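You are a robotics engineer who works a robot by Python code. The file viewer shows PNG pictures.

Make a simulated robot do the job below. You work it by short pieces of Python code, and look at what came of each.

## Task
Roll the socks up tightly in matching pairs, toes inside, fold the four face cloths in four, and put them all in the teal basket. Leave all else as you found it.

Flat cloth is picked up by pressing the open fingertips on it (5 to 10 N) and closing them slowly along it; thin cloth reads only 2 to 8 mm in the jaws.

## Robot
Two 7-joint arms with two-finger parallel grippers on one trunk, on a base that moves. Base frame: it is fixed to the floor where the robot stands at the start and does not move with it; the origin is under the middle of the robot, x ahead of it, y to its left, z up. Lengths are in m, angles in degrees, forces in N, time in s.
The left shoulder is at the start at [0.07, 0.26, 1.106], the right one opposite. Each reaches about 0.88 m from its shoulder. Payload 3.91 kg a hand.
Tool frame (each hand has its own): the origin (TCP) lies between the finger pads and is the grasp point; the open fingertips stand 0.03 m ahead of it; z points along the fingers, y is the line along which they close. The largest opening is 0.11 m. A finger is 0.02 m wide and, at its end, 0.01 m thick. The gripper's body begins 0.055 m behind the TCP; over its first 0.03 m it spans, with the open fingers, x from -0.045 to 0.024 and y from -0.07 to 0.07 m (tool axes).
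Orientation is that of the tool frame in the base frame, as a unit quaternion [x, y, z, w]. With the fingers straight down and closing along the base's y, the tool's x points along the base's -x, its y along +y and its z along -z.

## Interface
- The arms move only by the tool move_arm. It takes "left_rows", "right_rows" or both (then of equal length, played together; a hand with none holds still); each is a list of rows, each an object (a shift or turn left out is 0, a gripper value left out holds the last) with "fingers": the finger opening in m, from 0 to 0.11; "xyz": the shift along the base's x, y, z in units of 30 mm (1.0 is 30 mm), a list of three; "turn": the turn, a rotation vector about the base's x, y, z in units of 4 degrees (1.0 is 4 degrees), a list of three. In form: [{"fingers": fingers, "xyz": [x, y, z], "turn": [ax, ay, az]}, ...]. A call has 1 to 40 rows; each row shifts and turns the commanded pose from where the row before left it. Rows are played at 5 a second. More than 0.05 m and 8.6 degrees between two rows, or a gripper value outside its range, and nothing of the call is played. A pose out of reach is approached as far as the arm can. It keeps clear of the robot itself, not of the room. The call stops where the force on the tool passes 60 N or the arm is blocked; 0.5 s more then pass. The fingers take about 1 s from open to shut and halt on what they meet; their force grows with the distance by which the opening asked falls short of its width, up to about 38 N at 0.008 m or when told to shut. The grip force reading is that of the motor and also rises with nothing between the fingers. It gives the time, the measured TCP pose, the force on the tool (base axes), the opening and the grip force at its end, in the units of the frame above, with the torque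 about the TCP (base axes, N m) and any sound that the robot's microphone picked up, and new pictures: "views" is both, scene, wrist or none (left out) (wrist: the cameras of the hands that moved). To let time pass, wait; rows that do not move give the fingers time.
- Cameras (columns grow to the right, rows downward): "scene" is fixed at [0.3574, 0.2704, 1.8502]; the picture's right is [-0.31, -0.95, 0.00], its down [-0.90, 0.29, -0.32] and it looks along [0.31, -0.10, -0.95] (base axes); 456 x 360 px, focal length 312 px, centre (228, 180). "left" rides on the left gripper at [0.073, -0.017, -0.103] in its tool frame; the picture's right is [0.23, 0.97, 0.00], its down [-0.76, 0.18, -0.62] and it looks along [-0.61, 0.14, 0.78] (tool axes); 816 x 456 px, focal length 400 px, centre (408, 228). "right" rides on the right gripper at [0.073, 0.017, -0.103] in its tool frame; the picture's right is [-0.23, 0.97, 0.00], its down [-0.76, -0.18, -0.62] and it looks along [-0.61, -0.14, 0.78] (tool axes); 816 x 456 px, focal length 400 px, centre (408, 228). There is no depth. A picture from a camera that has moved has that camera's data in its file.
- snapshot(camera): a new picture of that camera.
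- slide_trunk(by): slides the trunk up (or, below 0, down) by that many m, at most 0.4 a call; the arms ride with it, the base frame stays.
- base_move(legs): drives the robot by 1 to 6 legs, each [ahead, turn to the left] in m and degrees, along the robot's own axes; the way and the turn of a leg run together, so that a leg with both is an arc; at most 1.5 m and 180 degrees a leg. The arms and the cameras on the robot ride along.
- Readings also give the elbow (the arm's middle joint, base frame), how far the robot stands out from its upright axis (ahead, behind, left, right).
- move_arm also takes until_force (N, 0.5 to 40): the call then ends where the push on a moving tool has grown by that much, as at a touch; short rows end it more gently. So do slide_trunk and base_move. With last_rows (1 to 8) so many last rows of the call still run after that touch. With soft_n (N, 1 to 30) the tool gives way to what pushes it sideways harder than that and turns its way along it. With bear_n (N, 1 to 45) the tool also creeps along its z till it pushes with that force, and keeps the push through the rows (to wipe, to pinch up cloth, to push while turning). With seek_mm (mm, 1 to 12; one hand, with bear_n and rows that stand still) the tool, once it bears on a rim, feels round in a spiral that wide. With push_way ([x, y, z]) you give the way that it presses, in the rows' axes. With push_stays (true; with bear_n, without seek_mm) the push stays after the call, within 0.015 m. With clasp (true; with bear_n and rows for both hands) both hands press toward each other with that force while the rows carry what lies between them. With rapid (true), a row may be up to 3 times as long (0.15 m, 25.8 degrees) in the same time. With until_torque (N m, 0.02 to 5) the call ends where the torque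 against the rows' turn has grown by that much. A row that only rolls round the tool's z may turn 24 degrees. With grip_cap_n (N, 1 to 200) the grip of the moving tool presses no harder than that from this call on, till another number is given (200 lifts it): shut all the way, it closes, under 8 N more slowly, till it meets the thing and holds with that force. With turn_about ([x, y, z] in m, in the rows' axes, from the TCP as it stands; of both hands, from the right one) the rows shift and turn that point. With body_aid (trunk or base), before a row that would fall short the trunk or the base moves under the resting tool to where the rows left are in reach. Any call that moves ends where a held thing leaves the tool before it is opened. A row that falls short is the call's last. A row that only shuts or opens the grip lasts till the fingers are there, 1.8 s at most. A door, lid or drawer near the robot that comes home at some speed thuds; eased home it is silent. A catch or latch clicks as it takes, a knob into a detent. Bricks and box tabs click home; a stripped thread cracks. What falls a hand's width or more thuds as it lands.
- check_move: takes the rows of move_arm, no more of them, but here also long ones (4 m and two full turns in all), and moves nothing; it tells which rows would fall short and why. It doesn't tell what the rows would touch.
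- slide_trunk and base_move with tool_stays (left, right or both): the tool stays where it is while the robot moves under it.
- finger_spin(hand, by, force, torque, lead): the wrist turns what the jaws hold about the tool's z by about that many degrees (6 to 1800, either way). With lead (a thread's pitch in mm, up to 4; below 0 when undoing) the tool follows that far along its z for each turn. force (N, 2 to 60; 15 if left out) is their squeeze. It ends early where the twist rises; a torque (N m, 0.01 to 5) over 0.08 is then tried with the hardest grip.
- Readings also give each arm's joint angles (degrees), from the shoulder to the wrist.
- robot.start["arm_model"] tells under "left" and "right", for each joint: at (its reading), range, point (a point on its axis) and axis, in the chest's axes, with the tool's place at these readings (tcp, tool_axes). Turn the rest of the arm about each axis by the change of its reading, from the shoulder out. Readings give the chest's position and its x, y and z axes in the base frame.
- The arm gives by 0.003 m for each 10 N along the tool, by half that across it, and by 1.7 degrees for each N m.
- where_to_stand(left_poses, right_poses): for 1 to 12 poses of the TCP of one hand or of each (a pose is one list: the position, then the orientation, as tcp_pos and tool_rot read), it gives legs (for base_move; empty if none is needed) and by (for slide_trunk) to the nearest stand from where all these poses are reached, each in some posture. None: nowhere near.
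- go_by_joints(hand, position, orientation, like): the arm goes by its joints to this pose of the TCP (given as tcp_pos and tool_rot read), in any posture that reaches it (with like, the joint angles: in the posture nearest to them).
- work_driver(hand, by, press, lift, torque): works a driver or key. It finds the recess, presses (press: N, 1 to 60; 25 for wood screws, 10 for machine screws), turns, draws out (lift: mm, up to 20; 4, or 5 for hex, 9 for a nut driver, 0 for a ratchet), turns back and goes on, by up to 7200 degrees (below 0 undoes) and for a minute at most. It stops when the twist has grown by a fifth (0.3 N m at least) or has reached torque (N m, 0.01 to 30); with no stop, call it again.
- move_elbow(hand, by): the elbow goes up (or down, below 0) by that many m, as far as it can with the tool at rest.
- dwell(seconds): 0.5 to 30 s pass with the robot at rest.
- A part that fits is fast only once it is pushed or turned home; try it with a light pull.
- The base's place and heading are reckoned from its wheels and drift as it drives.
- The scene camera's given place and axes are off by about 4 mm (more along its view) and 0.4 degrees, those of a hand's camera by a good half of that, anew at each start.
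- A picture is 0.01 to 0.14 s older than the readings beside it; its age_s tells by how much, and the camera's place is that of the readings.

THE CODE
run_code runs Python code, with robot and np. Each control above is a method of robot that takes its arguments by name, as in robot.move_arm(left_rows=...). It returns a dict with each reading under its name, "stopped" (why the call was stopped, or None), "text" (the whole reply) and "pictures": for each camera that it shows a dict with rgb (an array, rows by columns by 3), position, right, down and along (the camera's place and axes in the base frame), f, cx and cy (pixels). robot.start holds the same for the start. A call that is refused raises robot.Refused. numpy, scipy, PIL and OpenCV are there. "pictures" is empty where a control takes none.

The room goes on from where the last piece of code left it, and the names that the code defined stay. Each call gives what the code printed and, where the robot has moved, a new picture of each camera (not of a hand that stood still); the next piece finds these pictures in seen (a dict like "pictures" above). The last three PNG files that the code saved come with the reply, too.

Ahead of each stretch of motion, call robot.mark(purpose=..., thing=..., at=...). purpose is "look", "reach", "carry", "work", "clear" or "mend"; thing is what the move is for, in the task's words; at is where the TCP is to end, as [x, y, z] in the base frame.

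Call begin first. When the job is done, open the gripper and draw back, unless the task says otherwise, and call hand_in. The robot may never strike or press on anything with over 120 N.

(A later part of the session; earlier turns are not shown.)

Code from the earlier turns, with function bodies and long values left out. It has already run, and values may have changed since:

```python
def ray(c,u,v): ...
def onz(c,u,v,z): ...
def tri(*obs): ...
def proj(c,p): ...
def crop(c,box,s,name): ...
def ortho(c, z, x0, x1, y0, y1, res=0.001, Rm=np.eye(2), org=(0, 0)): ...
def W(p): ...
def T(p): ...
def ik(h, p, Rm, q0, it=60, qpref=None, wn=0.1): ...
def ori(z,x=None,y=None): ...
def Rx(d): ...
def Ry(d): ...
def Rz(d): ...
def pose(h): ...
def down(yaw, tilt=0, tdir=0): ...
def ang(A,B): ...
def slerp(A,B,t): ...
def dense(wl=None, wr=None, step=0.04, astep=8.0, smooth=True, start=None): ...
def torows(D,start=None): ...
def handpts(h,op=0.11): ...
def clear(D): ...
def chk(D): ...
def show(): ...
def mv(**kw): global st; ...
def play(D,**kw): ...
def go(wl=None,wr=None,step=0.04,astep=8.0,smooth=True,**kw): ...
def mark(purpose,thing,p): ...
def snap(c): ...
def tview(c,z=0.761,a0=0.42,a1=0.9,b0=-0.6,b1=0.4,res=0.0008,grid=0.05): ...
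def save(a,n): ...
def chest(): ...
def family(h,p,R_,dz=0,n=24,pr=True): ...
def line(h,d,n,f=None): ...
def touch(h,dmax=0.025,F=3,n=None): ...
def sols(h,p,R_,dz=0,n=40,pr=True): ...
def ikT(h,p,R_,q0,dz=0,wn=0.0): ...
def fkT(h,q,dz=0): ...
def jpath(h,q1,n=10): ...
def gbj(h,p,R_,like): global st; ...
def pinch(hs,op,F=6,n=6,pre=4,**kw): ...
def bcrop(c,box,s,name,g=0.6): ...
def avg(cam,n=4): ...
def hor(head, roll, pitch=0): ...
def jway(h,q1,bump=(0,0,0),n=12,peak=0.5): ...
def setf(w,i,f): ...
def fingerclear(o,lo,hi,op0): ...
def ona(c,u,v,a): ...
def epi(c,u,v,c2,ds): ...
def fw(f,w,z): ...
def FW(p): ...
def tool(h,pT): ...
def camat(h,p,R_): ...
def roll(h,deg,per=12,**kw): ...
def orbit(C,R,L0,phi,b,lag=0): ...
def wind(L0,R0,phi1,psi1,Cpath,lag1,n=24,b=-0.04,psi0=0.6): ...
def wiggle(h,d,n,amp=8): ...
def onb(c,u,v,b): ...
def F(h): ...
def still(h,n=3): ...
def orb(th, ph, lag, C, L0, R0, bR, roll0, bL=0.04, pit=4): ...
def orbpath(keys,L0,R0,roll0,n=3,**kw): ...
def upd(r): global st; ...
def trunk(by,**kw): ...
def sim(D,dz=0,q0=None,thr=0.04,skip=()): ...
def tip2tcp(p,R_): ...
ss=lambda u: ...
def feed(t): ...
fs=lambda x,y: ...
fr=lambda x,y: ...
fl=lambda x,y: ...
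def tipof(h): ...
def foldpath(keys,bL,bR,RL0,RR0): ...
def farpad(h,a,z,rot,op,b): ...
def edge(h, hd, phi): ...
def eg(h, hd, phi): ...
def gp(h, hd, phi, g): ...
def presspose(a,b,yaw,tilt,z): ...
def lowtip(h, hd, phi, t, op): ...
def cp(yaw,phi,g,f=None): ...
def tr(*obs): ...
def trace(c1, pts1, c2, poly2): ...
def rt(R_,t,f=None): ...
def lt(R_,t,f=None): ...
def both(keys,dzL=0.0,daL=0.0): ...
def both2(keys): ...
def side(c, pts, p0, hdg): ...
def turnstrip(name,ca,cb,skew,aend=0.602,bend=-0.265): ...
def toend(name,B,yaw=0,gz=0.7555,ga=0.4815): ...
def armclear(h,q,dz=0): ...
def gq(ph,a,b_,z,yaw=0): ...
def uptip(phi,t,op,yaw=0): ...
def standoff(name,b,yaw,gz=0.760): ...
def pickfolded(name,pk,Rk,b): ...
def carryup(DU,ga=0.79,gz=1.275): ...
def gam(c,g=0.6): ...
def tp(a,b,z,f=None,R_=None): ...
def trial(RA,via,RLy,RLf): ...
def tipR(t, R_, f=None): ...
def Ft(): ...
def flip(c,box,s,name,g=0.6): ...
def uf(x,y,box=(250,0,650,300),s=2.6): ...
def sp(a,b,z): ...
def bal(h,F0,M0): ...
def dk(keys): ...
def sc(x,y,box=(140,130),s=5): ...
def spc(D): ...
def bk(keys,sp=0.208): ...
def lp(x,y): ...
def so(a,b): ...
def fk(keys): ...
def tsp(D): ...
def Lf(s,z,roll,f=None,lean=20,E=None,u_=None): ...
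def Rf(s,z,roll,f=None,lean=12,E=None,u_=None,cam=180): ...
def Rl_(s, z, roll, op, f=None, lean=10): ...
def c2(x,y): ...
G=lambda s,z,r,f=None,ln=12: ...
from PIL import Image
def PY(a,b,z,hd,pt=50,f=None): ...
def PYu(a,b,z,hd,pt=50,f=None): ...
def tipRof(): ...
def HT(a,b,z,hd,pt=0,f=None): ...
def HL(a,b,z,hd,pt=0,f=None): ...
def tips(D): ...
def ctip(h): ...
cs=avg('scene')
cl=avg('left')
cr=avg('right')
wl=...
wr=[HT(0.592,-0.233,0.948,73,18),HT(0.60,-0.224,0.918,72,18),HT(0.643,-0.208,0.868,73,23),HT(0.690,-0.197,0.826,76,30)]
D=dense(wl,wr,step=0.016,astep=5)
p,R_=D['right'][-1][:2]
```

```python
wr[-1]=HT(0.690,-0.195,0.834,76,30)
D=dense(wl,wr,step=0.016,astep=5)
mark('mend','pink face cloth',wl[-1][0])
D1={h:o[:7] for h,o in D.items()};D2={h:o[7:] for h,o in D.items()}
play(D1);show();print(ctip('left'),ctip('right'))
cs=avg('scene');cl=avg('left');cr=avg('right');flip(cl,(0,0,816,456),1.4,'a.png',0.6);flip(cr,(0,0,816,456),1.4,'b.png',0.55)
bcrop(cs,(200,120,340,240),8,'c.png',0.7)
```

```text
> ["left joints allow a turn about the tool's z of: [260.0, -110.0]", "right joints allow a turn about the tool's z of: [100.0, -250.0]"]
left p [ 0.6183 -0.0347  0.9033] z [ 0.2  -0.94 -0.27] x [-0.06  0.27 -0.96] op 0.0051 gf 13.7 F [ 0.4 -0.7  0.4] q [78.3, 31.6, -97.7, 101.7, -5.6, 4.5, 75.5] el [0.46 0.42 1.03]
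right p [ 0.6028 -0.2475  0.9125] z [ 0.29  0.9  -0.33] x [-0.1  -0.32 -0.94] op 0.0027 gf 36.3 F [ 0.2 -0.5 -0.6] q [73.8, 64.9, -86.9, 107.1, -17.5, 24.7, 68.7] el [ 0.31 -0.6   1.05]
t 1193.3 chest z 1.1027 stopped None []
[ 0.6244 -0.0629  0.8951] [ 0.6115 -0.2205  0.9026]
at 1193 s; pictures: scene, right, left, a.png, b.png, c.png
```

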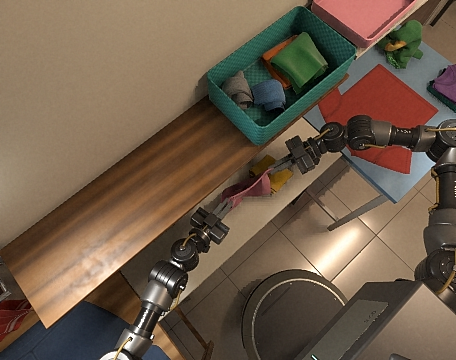

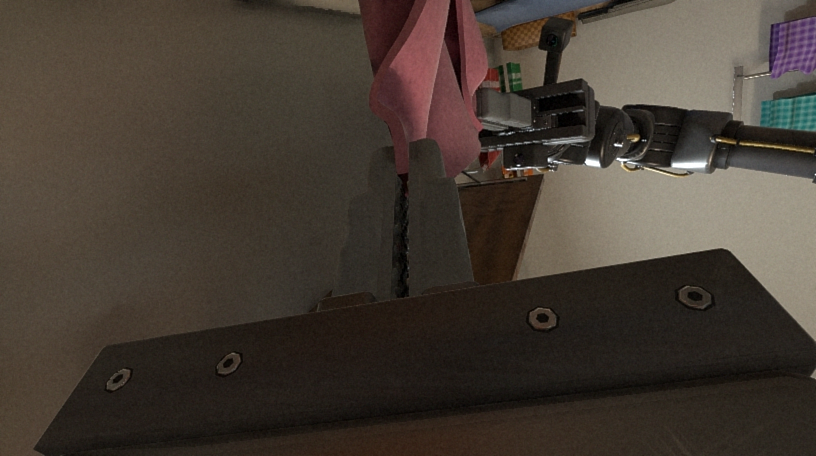

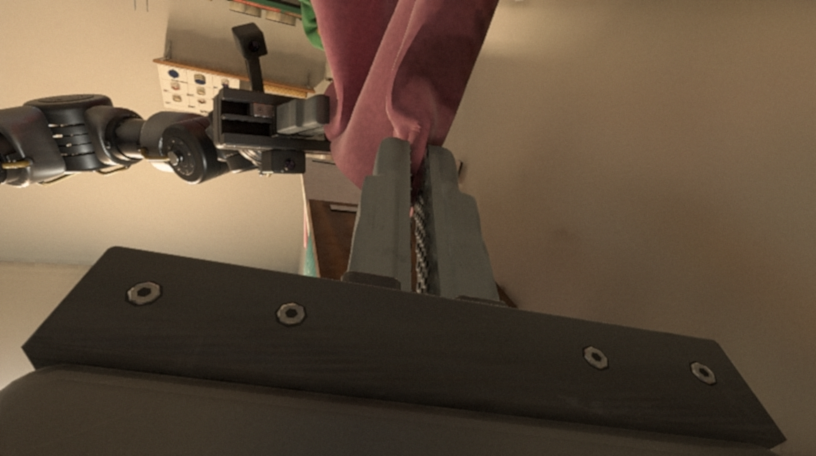

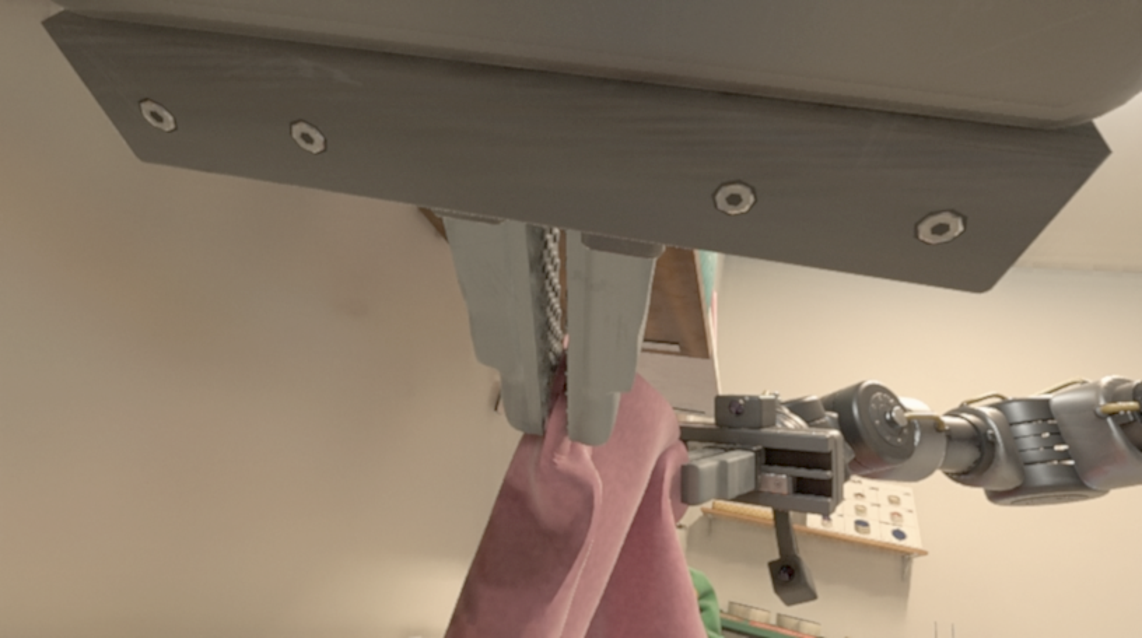

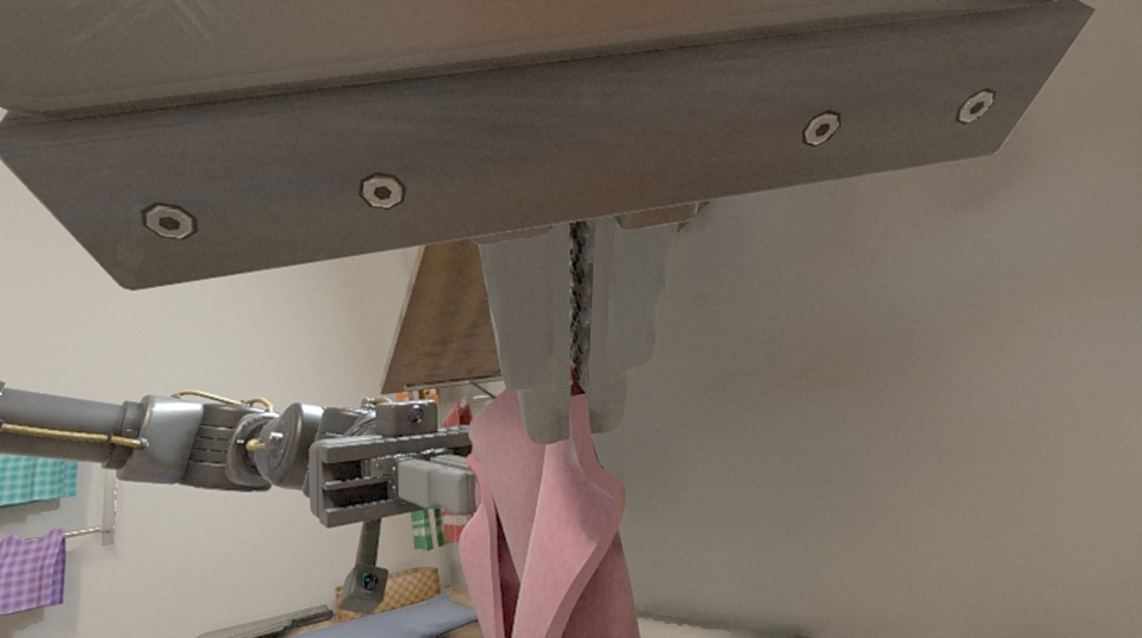

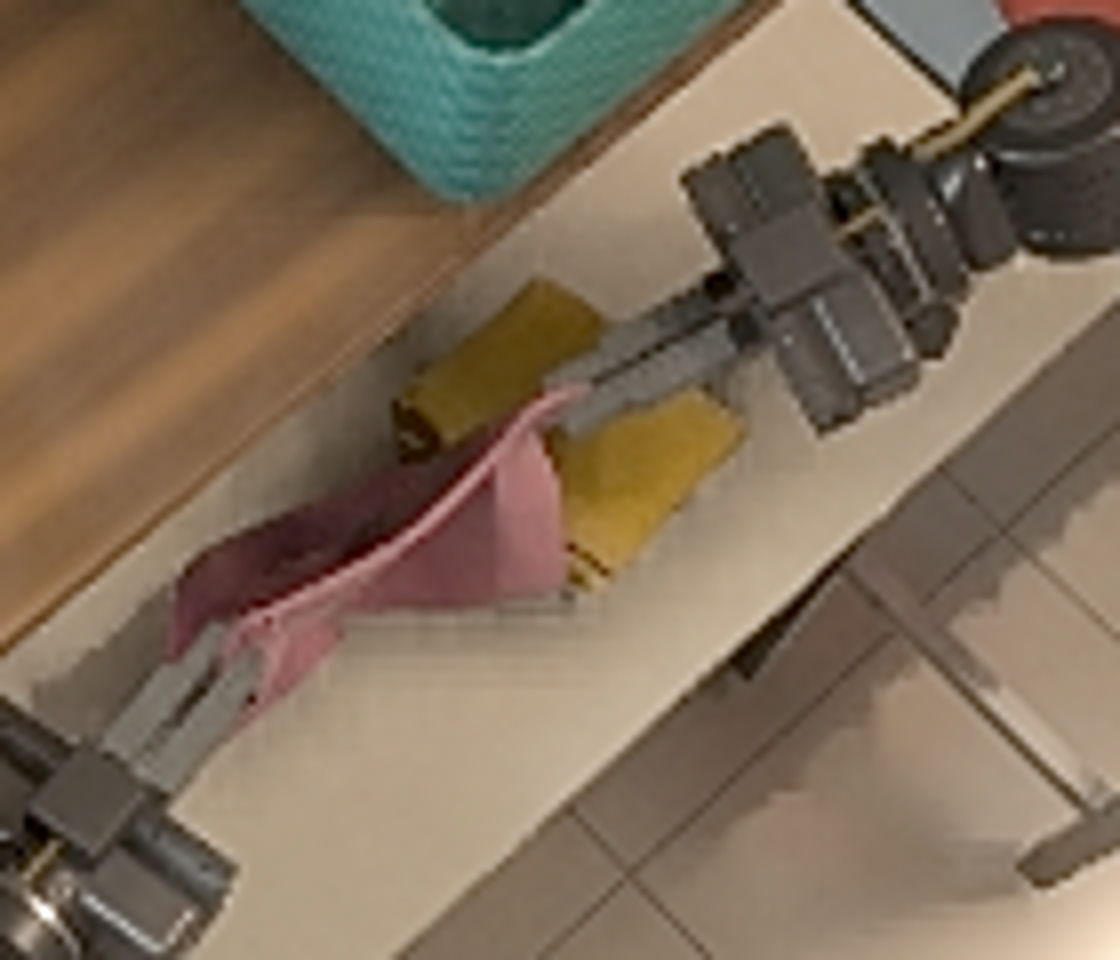

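```python
cs=avg('scene',8)
Image.fromarray(tview(gam(cs,0.7),0.775,0.48,0.74,-0.34,0.10,0.0004)).save('a.png')
flip(cr,(300,0,560,200),5,'b.png',0.55)
```

```text
at 1193 s; pictures: a.png, b.png
```

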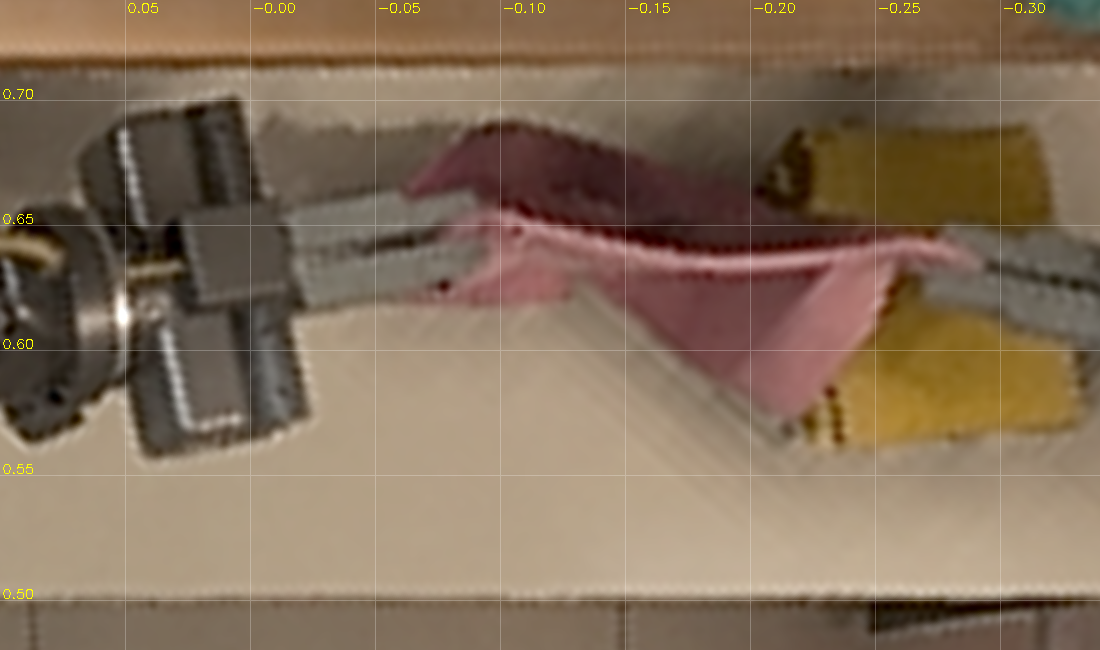

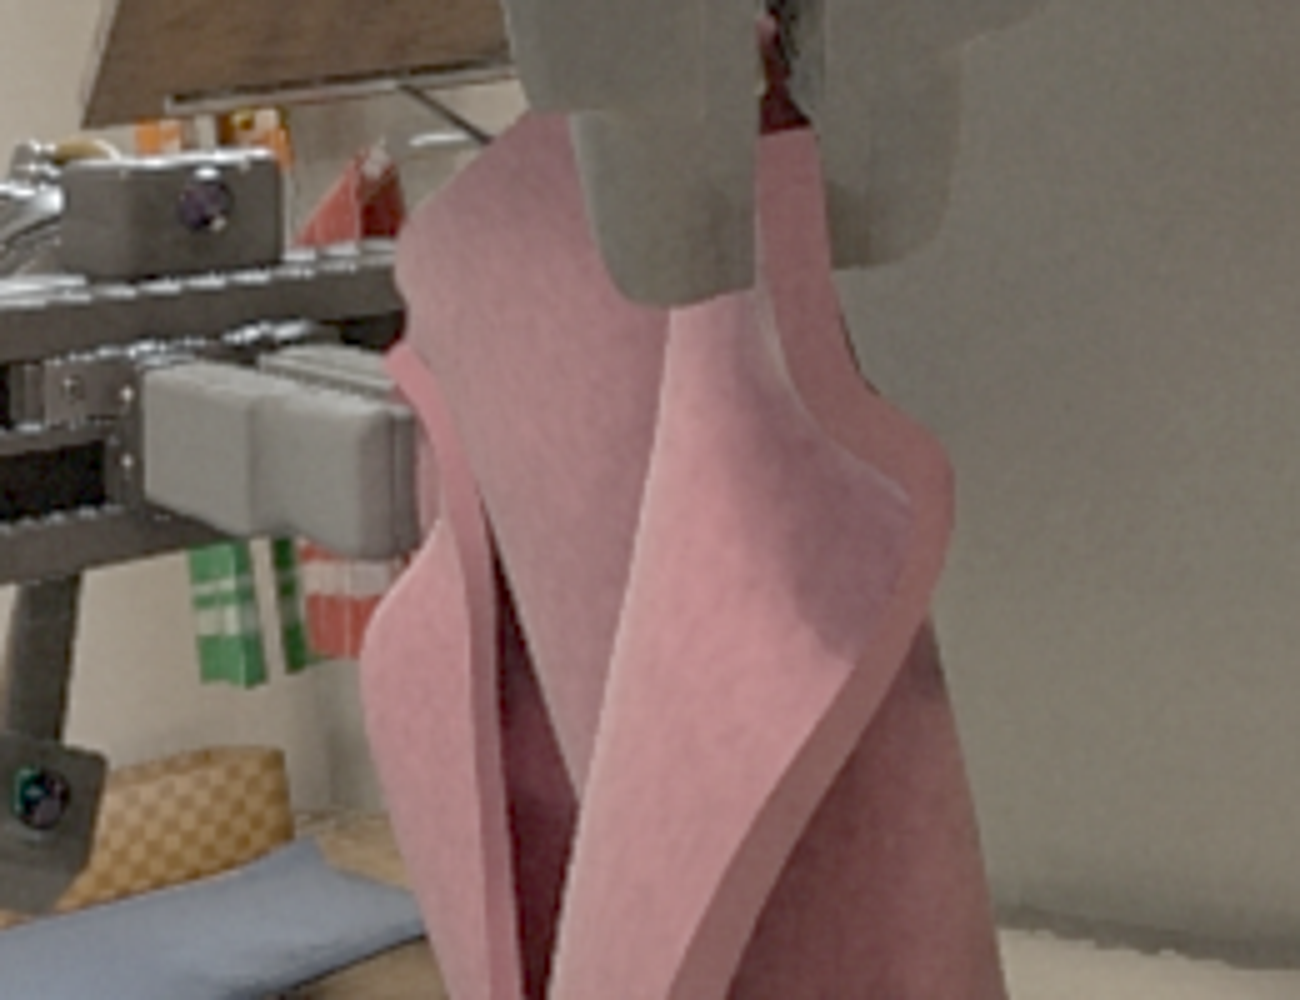

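```python
J=np.array([0.655,-0.225,0.775])
wl=[HL(0.58,-0.056,0.885,-82,26),HL(0.515,-0.052,0.862,-88,36)]
wr=[HT(0.57,-0.214,0.888,78,26),HT(0.512,-0.211,0.862,86,35)]
D=dense(wl,wr,step=0.014,astep=5);chk(D);sim(D,thr=0.06);tips(D)
mark('work','pink face cloth',wl[-1][0]);play(D);show();print(ctip('left'),ctip('right'))
cs=avg('scene',8);cl=avg('left');cr=avg('right');flip(cl,(0,0,816,456),1.4,'a.png',0.6);flip(cr,(0,0,816,456),1.4,'b.png',0.55)
Image.fromarray(tview(gam(cs,0.7),0.77,0.44,0.74,-0.36,0.10,0.0004)).save('c.png')
```

```text
rows 8 clear {} | every row is in reach
left q [  89.   30. -104.  117.  -24.   -3.   83.] el [0.47 0.41 1.09] err 0.0 margin 27 {'shelf': (0.052, 2)}
right q [ 81.  66. -92. 119. -36.  22.  62.] el [ 0.31 -0.61  1.07] err 0.0 margin 25 {}
0.158/0.206/0.136 0.158/0.210/0.138 0.158/0.214/0.141 0.158/0.218/0.145 0.158/0.222/0.149 0.158/0.227/0.155 0.159/0.232/0.161 0.159/0.239/0.168 
  > ["left joints allow a turn about the tool's z of: [260.0, -90.0]", "right joints allow a turn about the tool's z of: [110.0, -230.0]"]
left p [ 0.514  -0.0273  0.8801] z [ 0.03 -0.81 -0.59] x [-0.02  0.58 -0.81] op 0.0051 gf 13.2 F [ 0.3 -1.4  0. ] q [89.2, 30.5, -103.5, 117.4, -23.6, -2.6, 83.3] el [0.47 0.41 1.09]
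right p [ 0.5105 -0.2365  0.8793] z [ 0.05  0.82 -0.57] x [-0.04 -0.57 -0.82] op 0.0027 gf 36.4 F [ 0.1 -0.6 -0.3] q [82.2, 66.2, -92.9, 118.6, -35.6, 22.7, 62.6] el [ 0.31 -0.61  1.07]
t 1195.4 chest z 1.1001 stopped None []
[ 0.5149 -0.0516  0.8625] [ 0.5119 -0.2119  0.8621]
at 1196 s; pictures: scene, right, left, a.png, b.png, c.png
```

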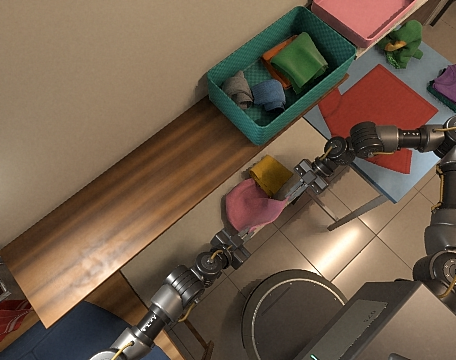

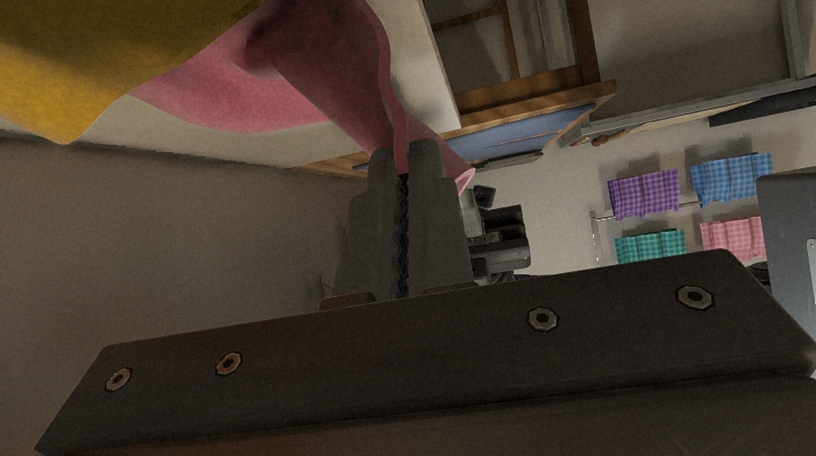

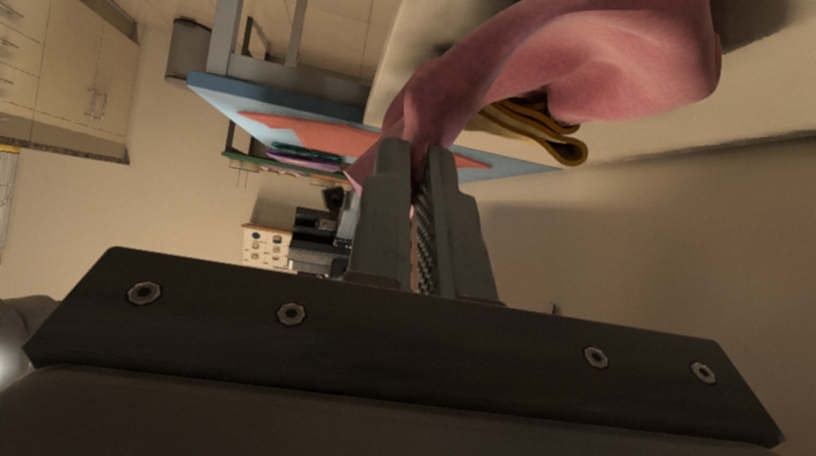

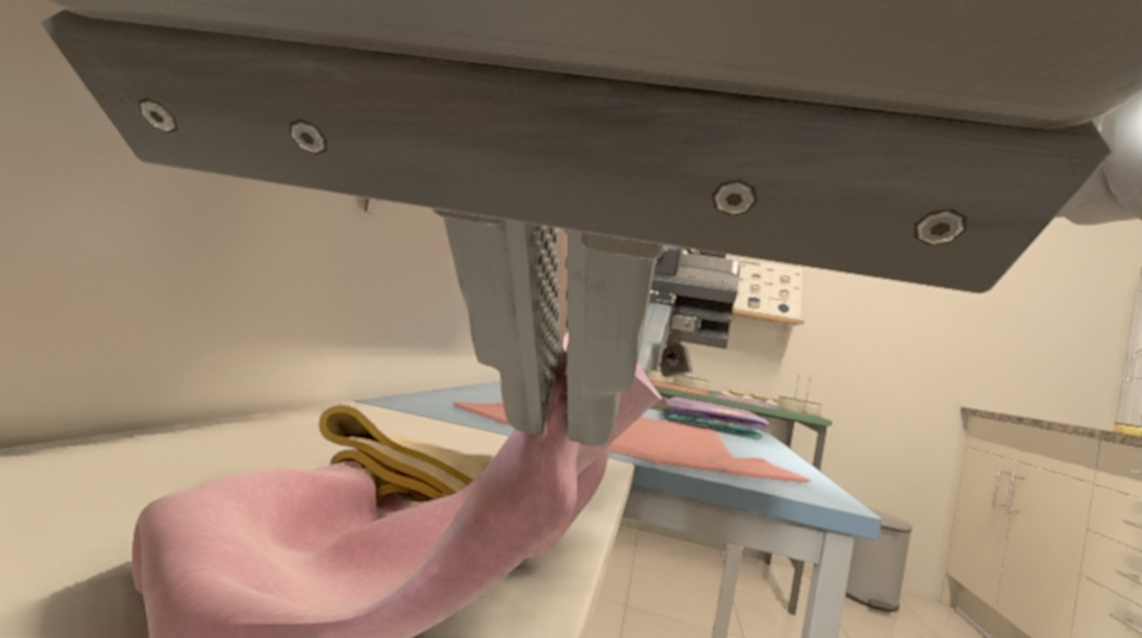

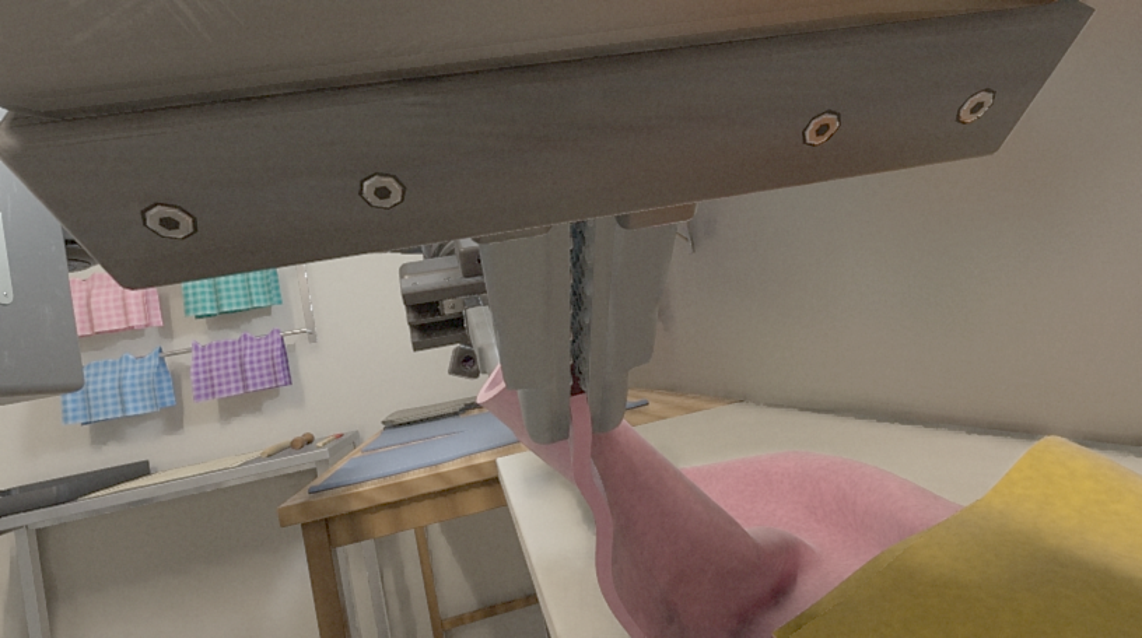

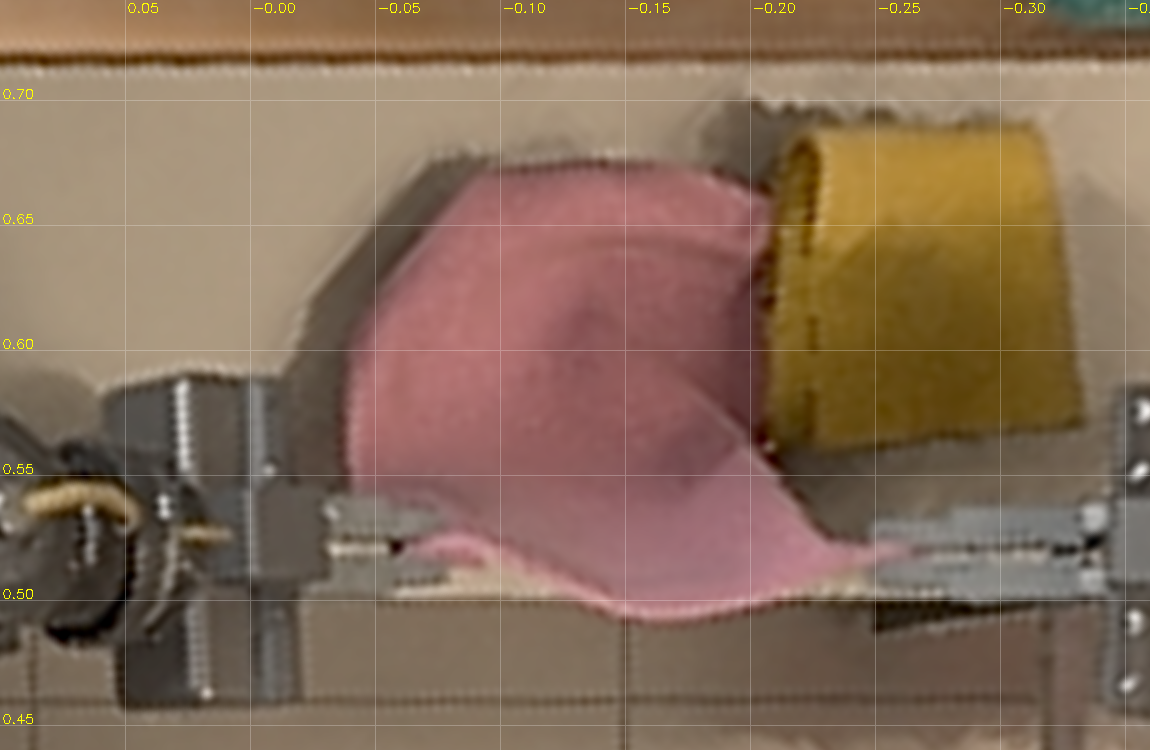

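```python
def HLr(a,b,z,hd,pt,rot,f=None): return rt(Ry(rot)@hor(hd,180,pt),(a,b,z),f)
print((Ry(20)@hor(-90,180,40))[:,2].round(2))
for rot in (0,12,22):
    wl=[HL(0.565,-0.052,0.882,-84,28),HLr(0.635,-0.048,0.862,-82,25,rot*0.4),HLr(0.688,-0.044,0.82,-82,32,rot*0.8),HLr(0.712,-0.042,0.786,-82,38,rot)]
    wr=[HT(0.562,-0.21,0.885,80,28),HT(0.63,-0.205,0.875,74,22),HT(0.678,-0.199,0.85,75,26),HT(0.70,-0.194,0.832,77,30)]
    D=dense(wl,wr,step=0.016,astep=5);print(rot,clear(D));sim(D,thr=0.06)
tips(D)
```

```text
[-0.22 -0.77 -0.6 ]
0 {('left', 'table'): (0.025, 14)}
left q [  84.   17. -108.   69.  -21.   23.   73.] el [0.5  0.33 1.05] err 0.0 margin 29 {'shelf': (0.029, 14), 'table': (0.016, 14)}
right q [ 80.  46. -95.  81. -28.  33.  61.] el [ 0.41 -0.52  1.05] err 0.0 margin 27 {'shelf': (0.034, 14), 'table': (0.049, 14), 'bFront': (0.052, 14)}
12 {}
left q [  85.   13. -109.   59.  -25.   37.   79.] el [0.5  0.3  1.05] err 0.0 margin 29 {'shelf': (0.018, 14), 'table': (0.016, 14), 'wall': (0.053, 14)}
right q [ 80.  46. -95.  81. -28.  33.  61.] el [ 0.41 -0.52  1.05] err 0.0 margin 27 {'shelf': (0.034, 14), 'table': (0.049, 14), 'bFront': (0.052, 14)}
22 {}
left q [  84.    8. -111.   48.  -27.   50.   84.] el [0.5  0.27 1.05] err 0.0 margin 29 {'shelf': (0.014, 14), 'table': (0.016, 14), 'wall': (0.038, 14)}
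right q [ 80.  46. -95.  81. -28.  33.  61.] el [ 0.41 -0.52  1.05] err 0.0 margin 27 {'shelf': (0.034, 14), 'table': (0.049, 14), 'bFront': (0.052, 14)}
0.159/0.233/0.159 0.159/0.228/0.152 0.158/0.223/0.145 0.158/0.217/0.137 0.158/0.211/0.127 0.158/0.206/0.119 0.158/0.201/0.111 0.157/0.198/0.104 0.158/0.194/0.098 0.158/0.191/0.091 0.158/0.190/0.087 0.158/0.189/0.083 0.158/0.189/0.081 0.159/0.190/0.079 0.159/0.192/0.079
at 1196 s; pictures: none, as the robot has not moved
```

```python
wl=[HL(0.515,-0.066,0.925,-86,36),HL(0.525,-0.082,0.968,-84,33),HL(0.545,-0.072,0.945,-82,26),HL(0.60,-0.056,0.885,-80,20),HLr(0.662,-0.046,0.825,-80,29,4),HLr(0.705,-0.042,0.786,-82,38,10)]
wr=[HT(0.52,-0.218,0.895,84,33),HT(0.532,-0.228,0.918,82,31),HT(0.555,-0.224,0.915,78,26),HT(0.607,-0.212,0.89,74,21),HT(0.66,-0.201,0.855,74,25),HT(0.695,-0.194,0.832,77,30)]
D=dense(wl,wr,step=0.016,astep=5);chk(D);sim(D,thr=0.06);tips(D)
print([ (p+0.03*R_[:,2]).round(3).tolist() for p,R_,f in D['left']][4:10])
```

```text
rows 24 clear {} | every row is in reach
left q [  84.   15. -108.   63.  -25.   32.   78.] el [0.5  0.31 1.05] err 0.0 margin 24 {'shelf': (0.022, 23), 'table': (0.016, 23)}
right q [ 80.  47. -95.  82. -27.  32.  61.] el [ 0.41 -0.53  1.05] err 0.0 margin 25 {'shelf': (0.035, 23), 'table': (0.049, 23), 'bFront': (0.053, 23)}
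0.158/0.243/0.171 0.157/0.247/0.173 0.156/0.253/0.177 0.155/0.258/0.180 0.155/0.263/0.183 0.154/0.267/0.185 0.155/0.269/0.186 0.154/0.264/0.181 0.155/0.256/0.174 0.155/0.247/0.165 0.155/0.238/0.157 0.155/0.229/0.148 0.155/0.221/0.139 0.155/0.214/0.131 0.156/0.207/0.123 0.156/0.201/0.114 0.156/0.195/0.106 0.157/0.191/0.098 0.157/0.188/0.091 0.158/0.186/0.085 0.158/0.185/0.080 0.158/0.186/0.077 0.159/0.187/0.076 0.159/0.190/0.076 
[[0.518, -0.071, 0.937], [0.521, -0.076, 0.952], [0.526, -0.079, 0.961], [0.533, -0.078, 0.958], [0.543, -0.074, 0.948], [0.552, -0.07, 0.937]]
at 1196 s; pictures: scene
```

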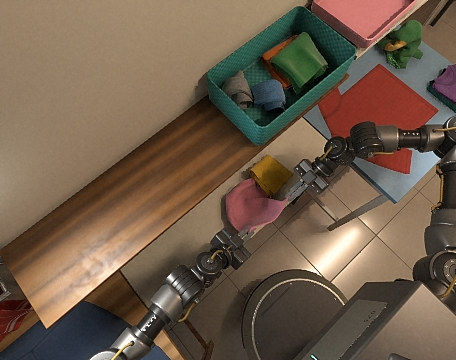

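```python
wl=[HL(0.512,-0.072,0.925,-86,38),HL(0.52,-0.098,0.984,-85,36)]
wr=[HT(0.52,-0.224,0.895,84,33),HT(0.533,-0.243,0.928,82,31)]
D=dense(wl,wr,step=0.016,astep=5);print(clear(D));sim(D,thr=0.06);tips(D)
mark('mend','pink face cloth',wl[-1][0]);play(D);show();print(ctip('left'),ctip('right'))
cs=avg('scene',8);cl=avg('left');cr=avg('right');flip(cl,(0,0,816,456),1.4,'a.png',0.6);flip(cr,(0,0,816,456),1.4,'b.png',0.55)
Image.fromarray(tview(gam(cs,0.7),0.77,0.44,0.74,-0.36,0.10,0.0004)).save('c.png')
```

```text
{}
left q [103.  24. -96. 118. -31.  -1. 103.] el [0.48 0.37 1.18] err 0.0 margin 24 {'shelf': (0.044, 8)}
right q [ 87.  71. -89. 117. -36.  29.  68.] el [ 0.28 -0.62  1.09] err 0.0 margin 25 {}
0.159/0.242/0.170 0.157/0.245/0.173 0.156/0.249/0.176 0.155/0.254/0.179 0.155/0.259/0.182 0.155/0.263/0.185 0.155/0.268/0.188 0.155/0.273/0.192 0.156/0.279/0.197 
  > ["left joints allow a turn about the tool's z of: [280.0, -70.0]", "right joints allow a turn about the tool's z of: [100.0, -240.0]"]
left p [ 0.5183 -0.0744  1.0017] z [ 0.06 -0.8  -0.59] x [-0.05  0.59 -0.81] op 0.0051 gf 13.1 F [-0.3 -1.5 -0.1] q [102.8, 23.9, -95.8, 117.2, -31.0, -0.2, 103.1] el [0.48 0.37 1.18]
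right p [ 0.5295 -0.2671  0.9438] z [ 0.12  0.85 -0.52] x [-0.07 -0.51 -0.86] op 0.0027 gf 36.8 F [ 0.2 -0.6 -0.6] q [86.4, 71.1, -88.0, 117.4, -36.5, 28.7, 68.0] el [ 0.28 -0.62  1.09]
t 1197.8 chest z 1.101 stopped None []
[ 0.5202 -0.0985  0.984 ] [ 0.5331 -0.2417  0.9283]
at 1198 s; pictures: scene, right, left, a.png, b.png, c.png
```

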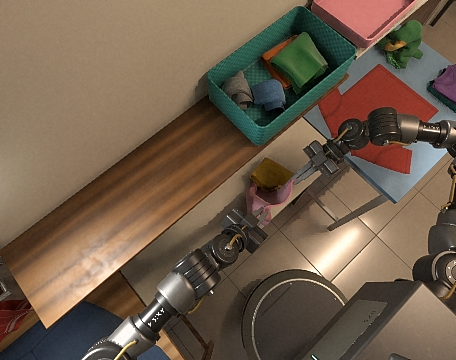

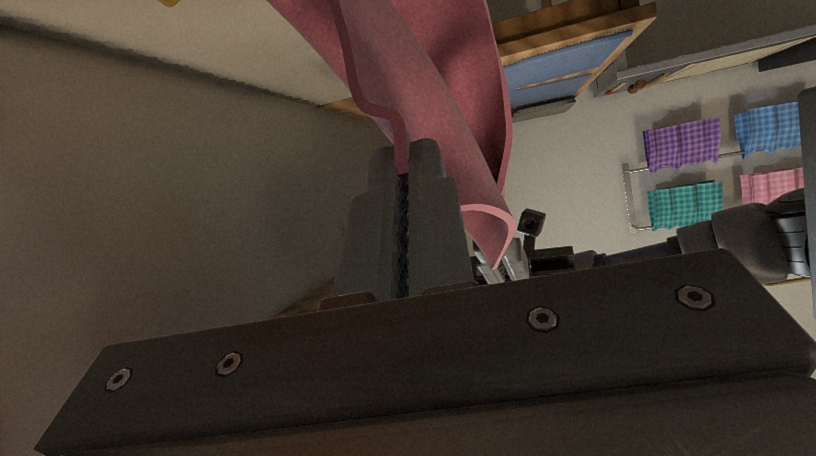

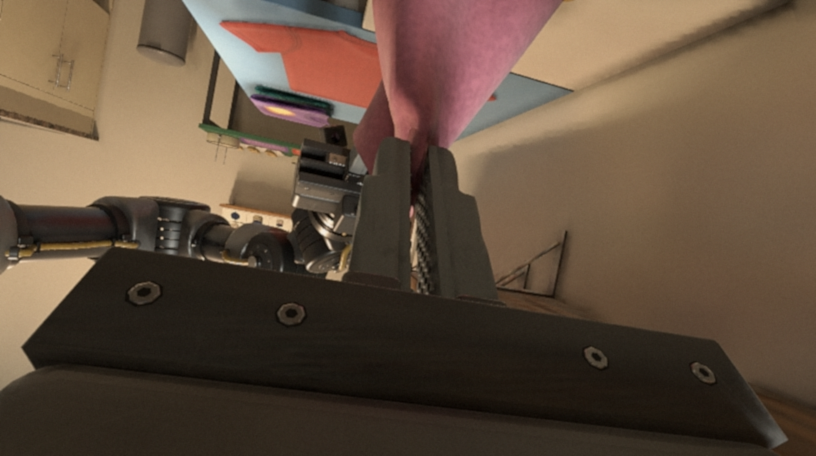

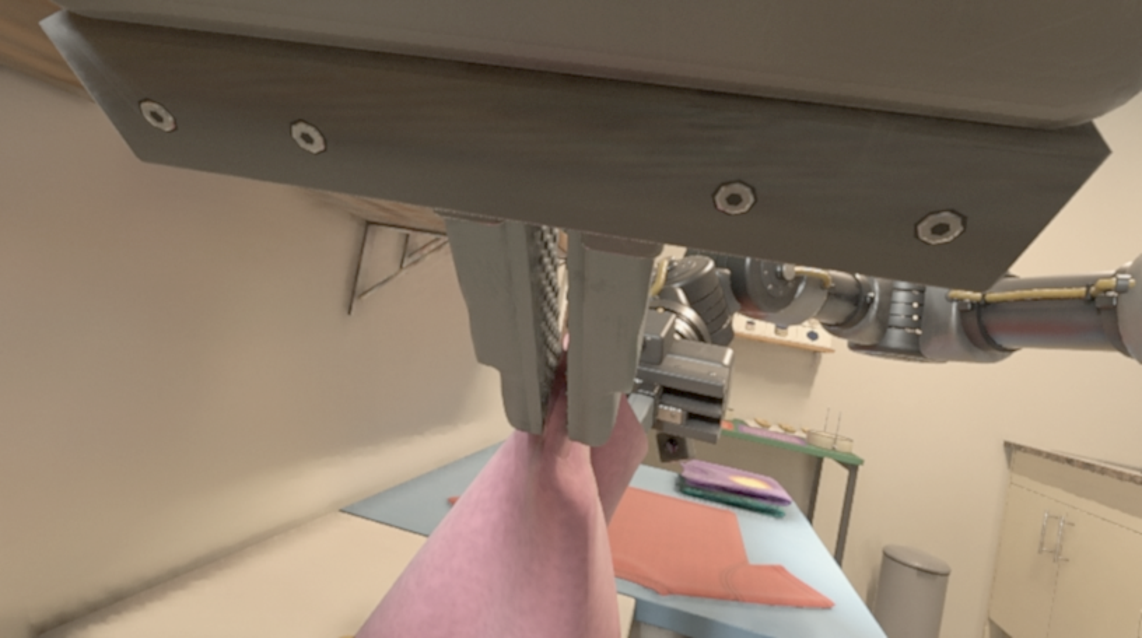

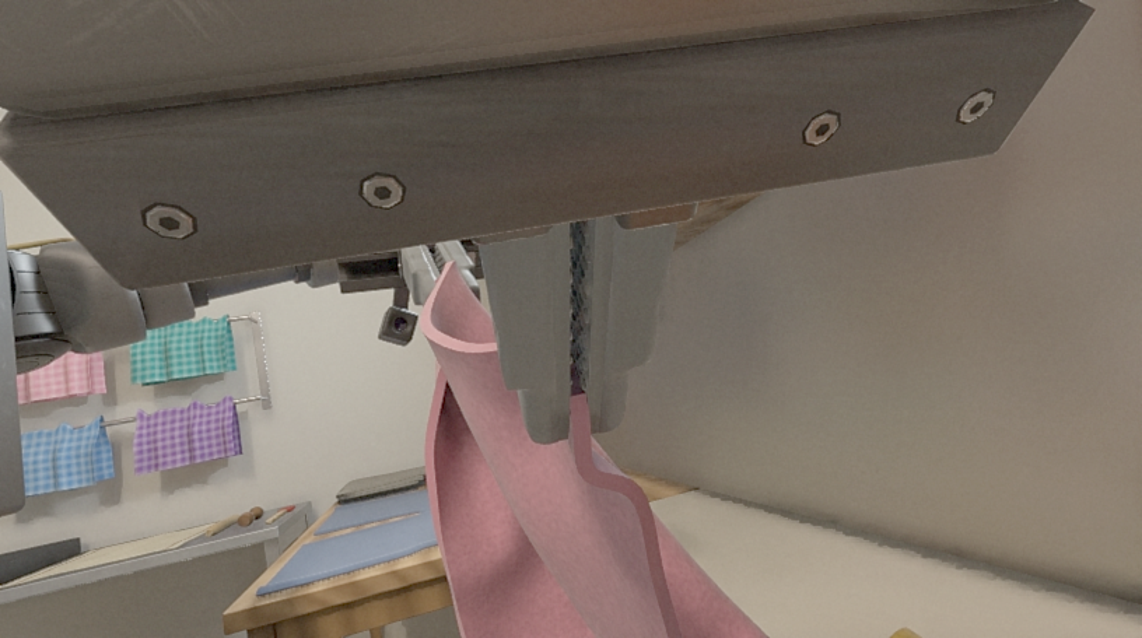

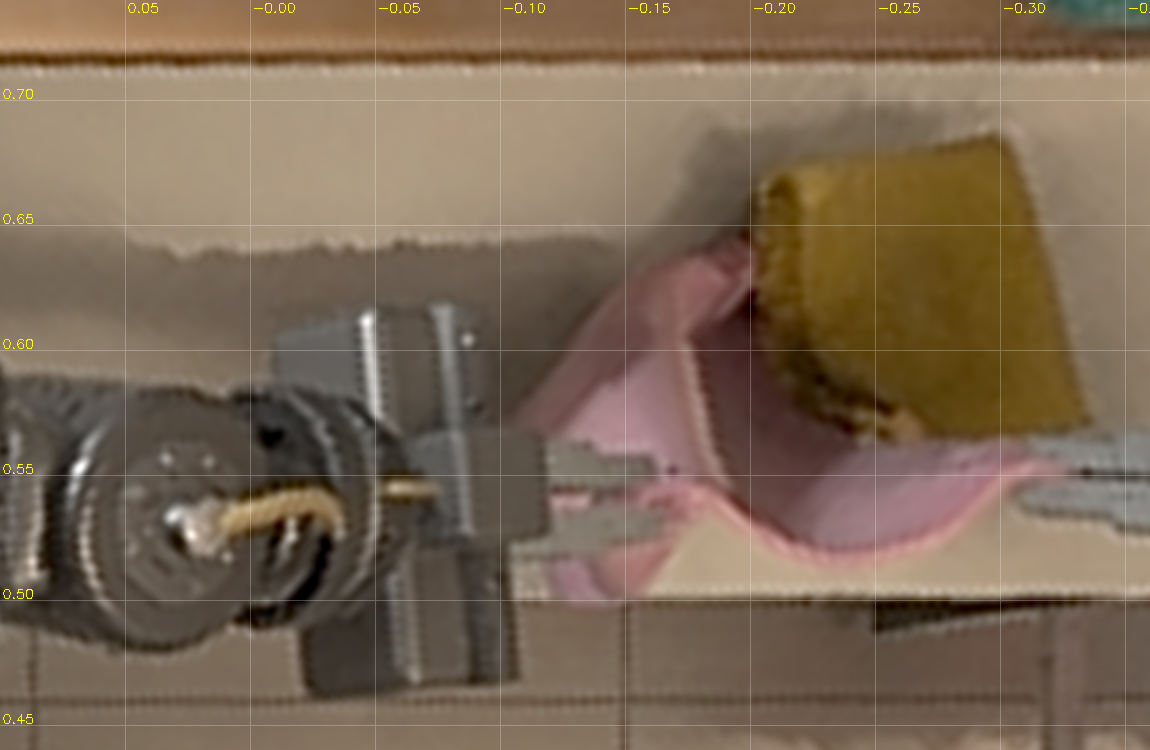

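```python
J=np.array([0.637,-0.215,0.775])
wl=[HL(0.552,-0.078,0.948,-82,26),HL(0.607,-0.056,0.885,-80,20),HLr(0.662,-0.041,0.825,-80,29,4),HLr(0.703,-0.034,0.786,-82,38,10)]
wr=[HT(0.556,-0.228,0.915,78,26),HT(0.607,-0.211,0.888,74,21),HT(0.657,-0.196,0.853,74,25),HT(0.69,-0.186,0.832,77,30)]
D=dense(wl,wr,step=0.016,astep=5);print(clear(D));sim(D,thr=0.06);tips(D)
mark('mend','pink face cloth',wl[-1][0]);play(D);show();print(ctip('left'),ctip('right'))
cs=avg('scene',8);cl=avg('left');cr=avg('right');flip(cl,(0,0,816,456),1.4,'a.png',0.6);flip(cr,(0,0,816,456),1.4,'b.png',0.55)
Image.fromarray(tview(gam(cs,0.7),0.77,0.44,0.74,-0.36,0.10,0.0004)).save('c.png')
```

```text
{}
left q [  84.   16. -108.   65.  -25.   32.   78.] el [0.5  0.32 1.05] err 0.0 margin 27 {'shelf': (0.022, 17), 'table': (0.016, 17)}
right q [ 79.  47. -94.  84. -27.  30.  62.] el [ 0.41 -0.53  1.05] err 0.0 margin 27 {'table': (0.049, 17), 'shelf': (0.037, 17), 'bFront': (0.055, 17)}
0.154/0.257/0.180 0.153/0.248/0.173 0.153/0.240/0.166 0.153/0.232/0.158 0.153/0.224/0.150 0.153/0.216/0.141 0.153/0.208/0.133 0.154/0.202/0.126 0.154/0.196/0.118 0.155/0.191/0.110 0.155/0.187/0.102 0.156/0.184/0.095 0.156/0.183/0.089 0.157/0.182/0.084 0.158/0.183/0.081 0.158/0.185/0.080 0.159/0.188/0.081 0.159/0.193/0.083 
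  > ["left joints allow a turn about the tool's z of: [280.0, -140.0]", "right joints allow a turn about the tool's z of: [130.0, -260.0]"]
left p [ 0.7033 -0.0096  0.8051] z [ 0.01 -0.78 -0.62] x [-0.22  0.61 -0.76] op 0.0051 gf 14.0 F [ 0.2 -1.  -0.2] q [83.8, 16.2, -106.9, 65.0, -25.4, 31.4, 77.3] el [0.5  0.33 1.05]
right p [ 0.684  -0.212   0.8459] z [ 0.2   0.84 -0.5 ] x [-0.11 -0.48 -0.87] op 0.0027 gf 36.5 F [-0.  -0.5 -0.1] q [78.9, 46.9, -94.3, 83.9, -26.6, 30.2, 61.3] el [ 0.4  -0.53  1.05]
t 1203.1 chest z 1.1026 stopped None []
[ 0.7036 -0.0331  0.7864] [ 0.6899 -0.1866  0.831 ]
at 1203 s; pictures: scene, right, left, a.png, b.png, c.png
```

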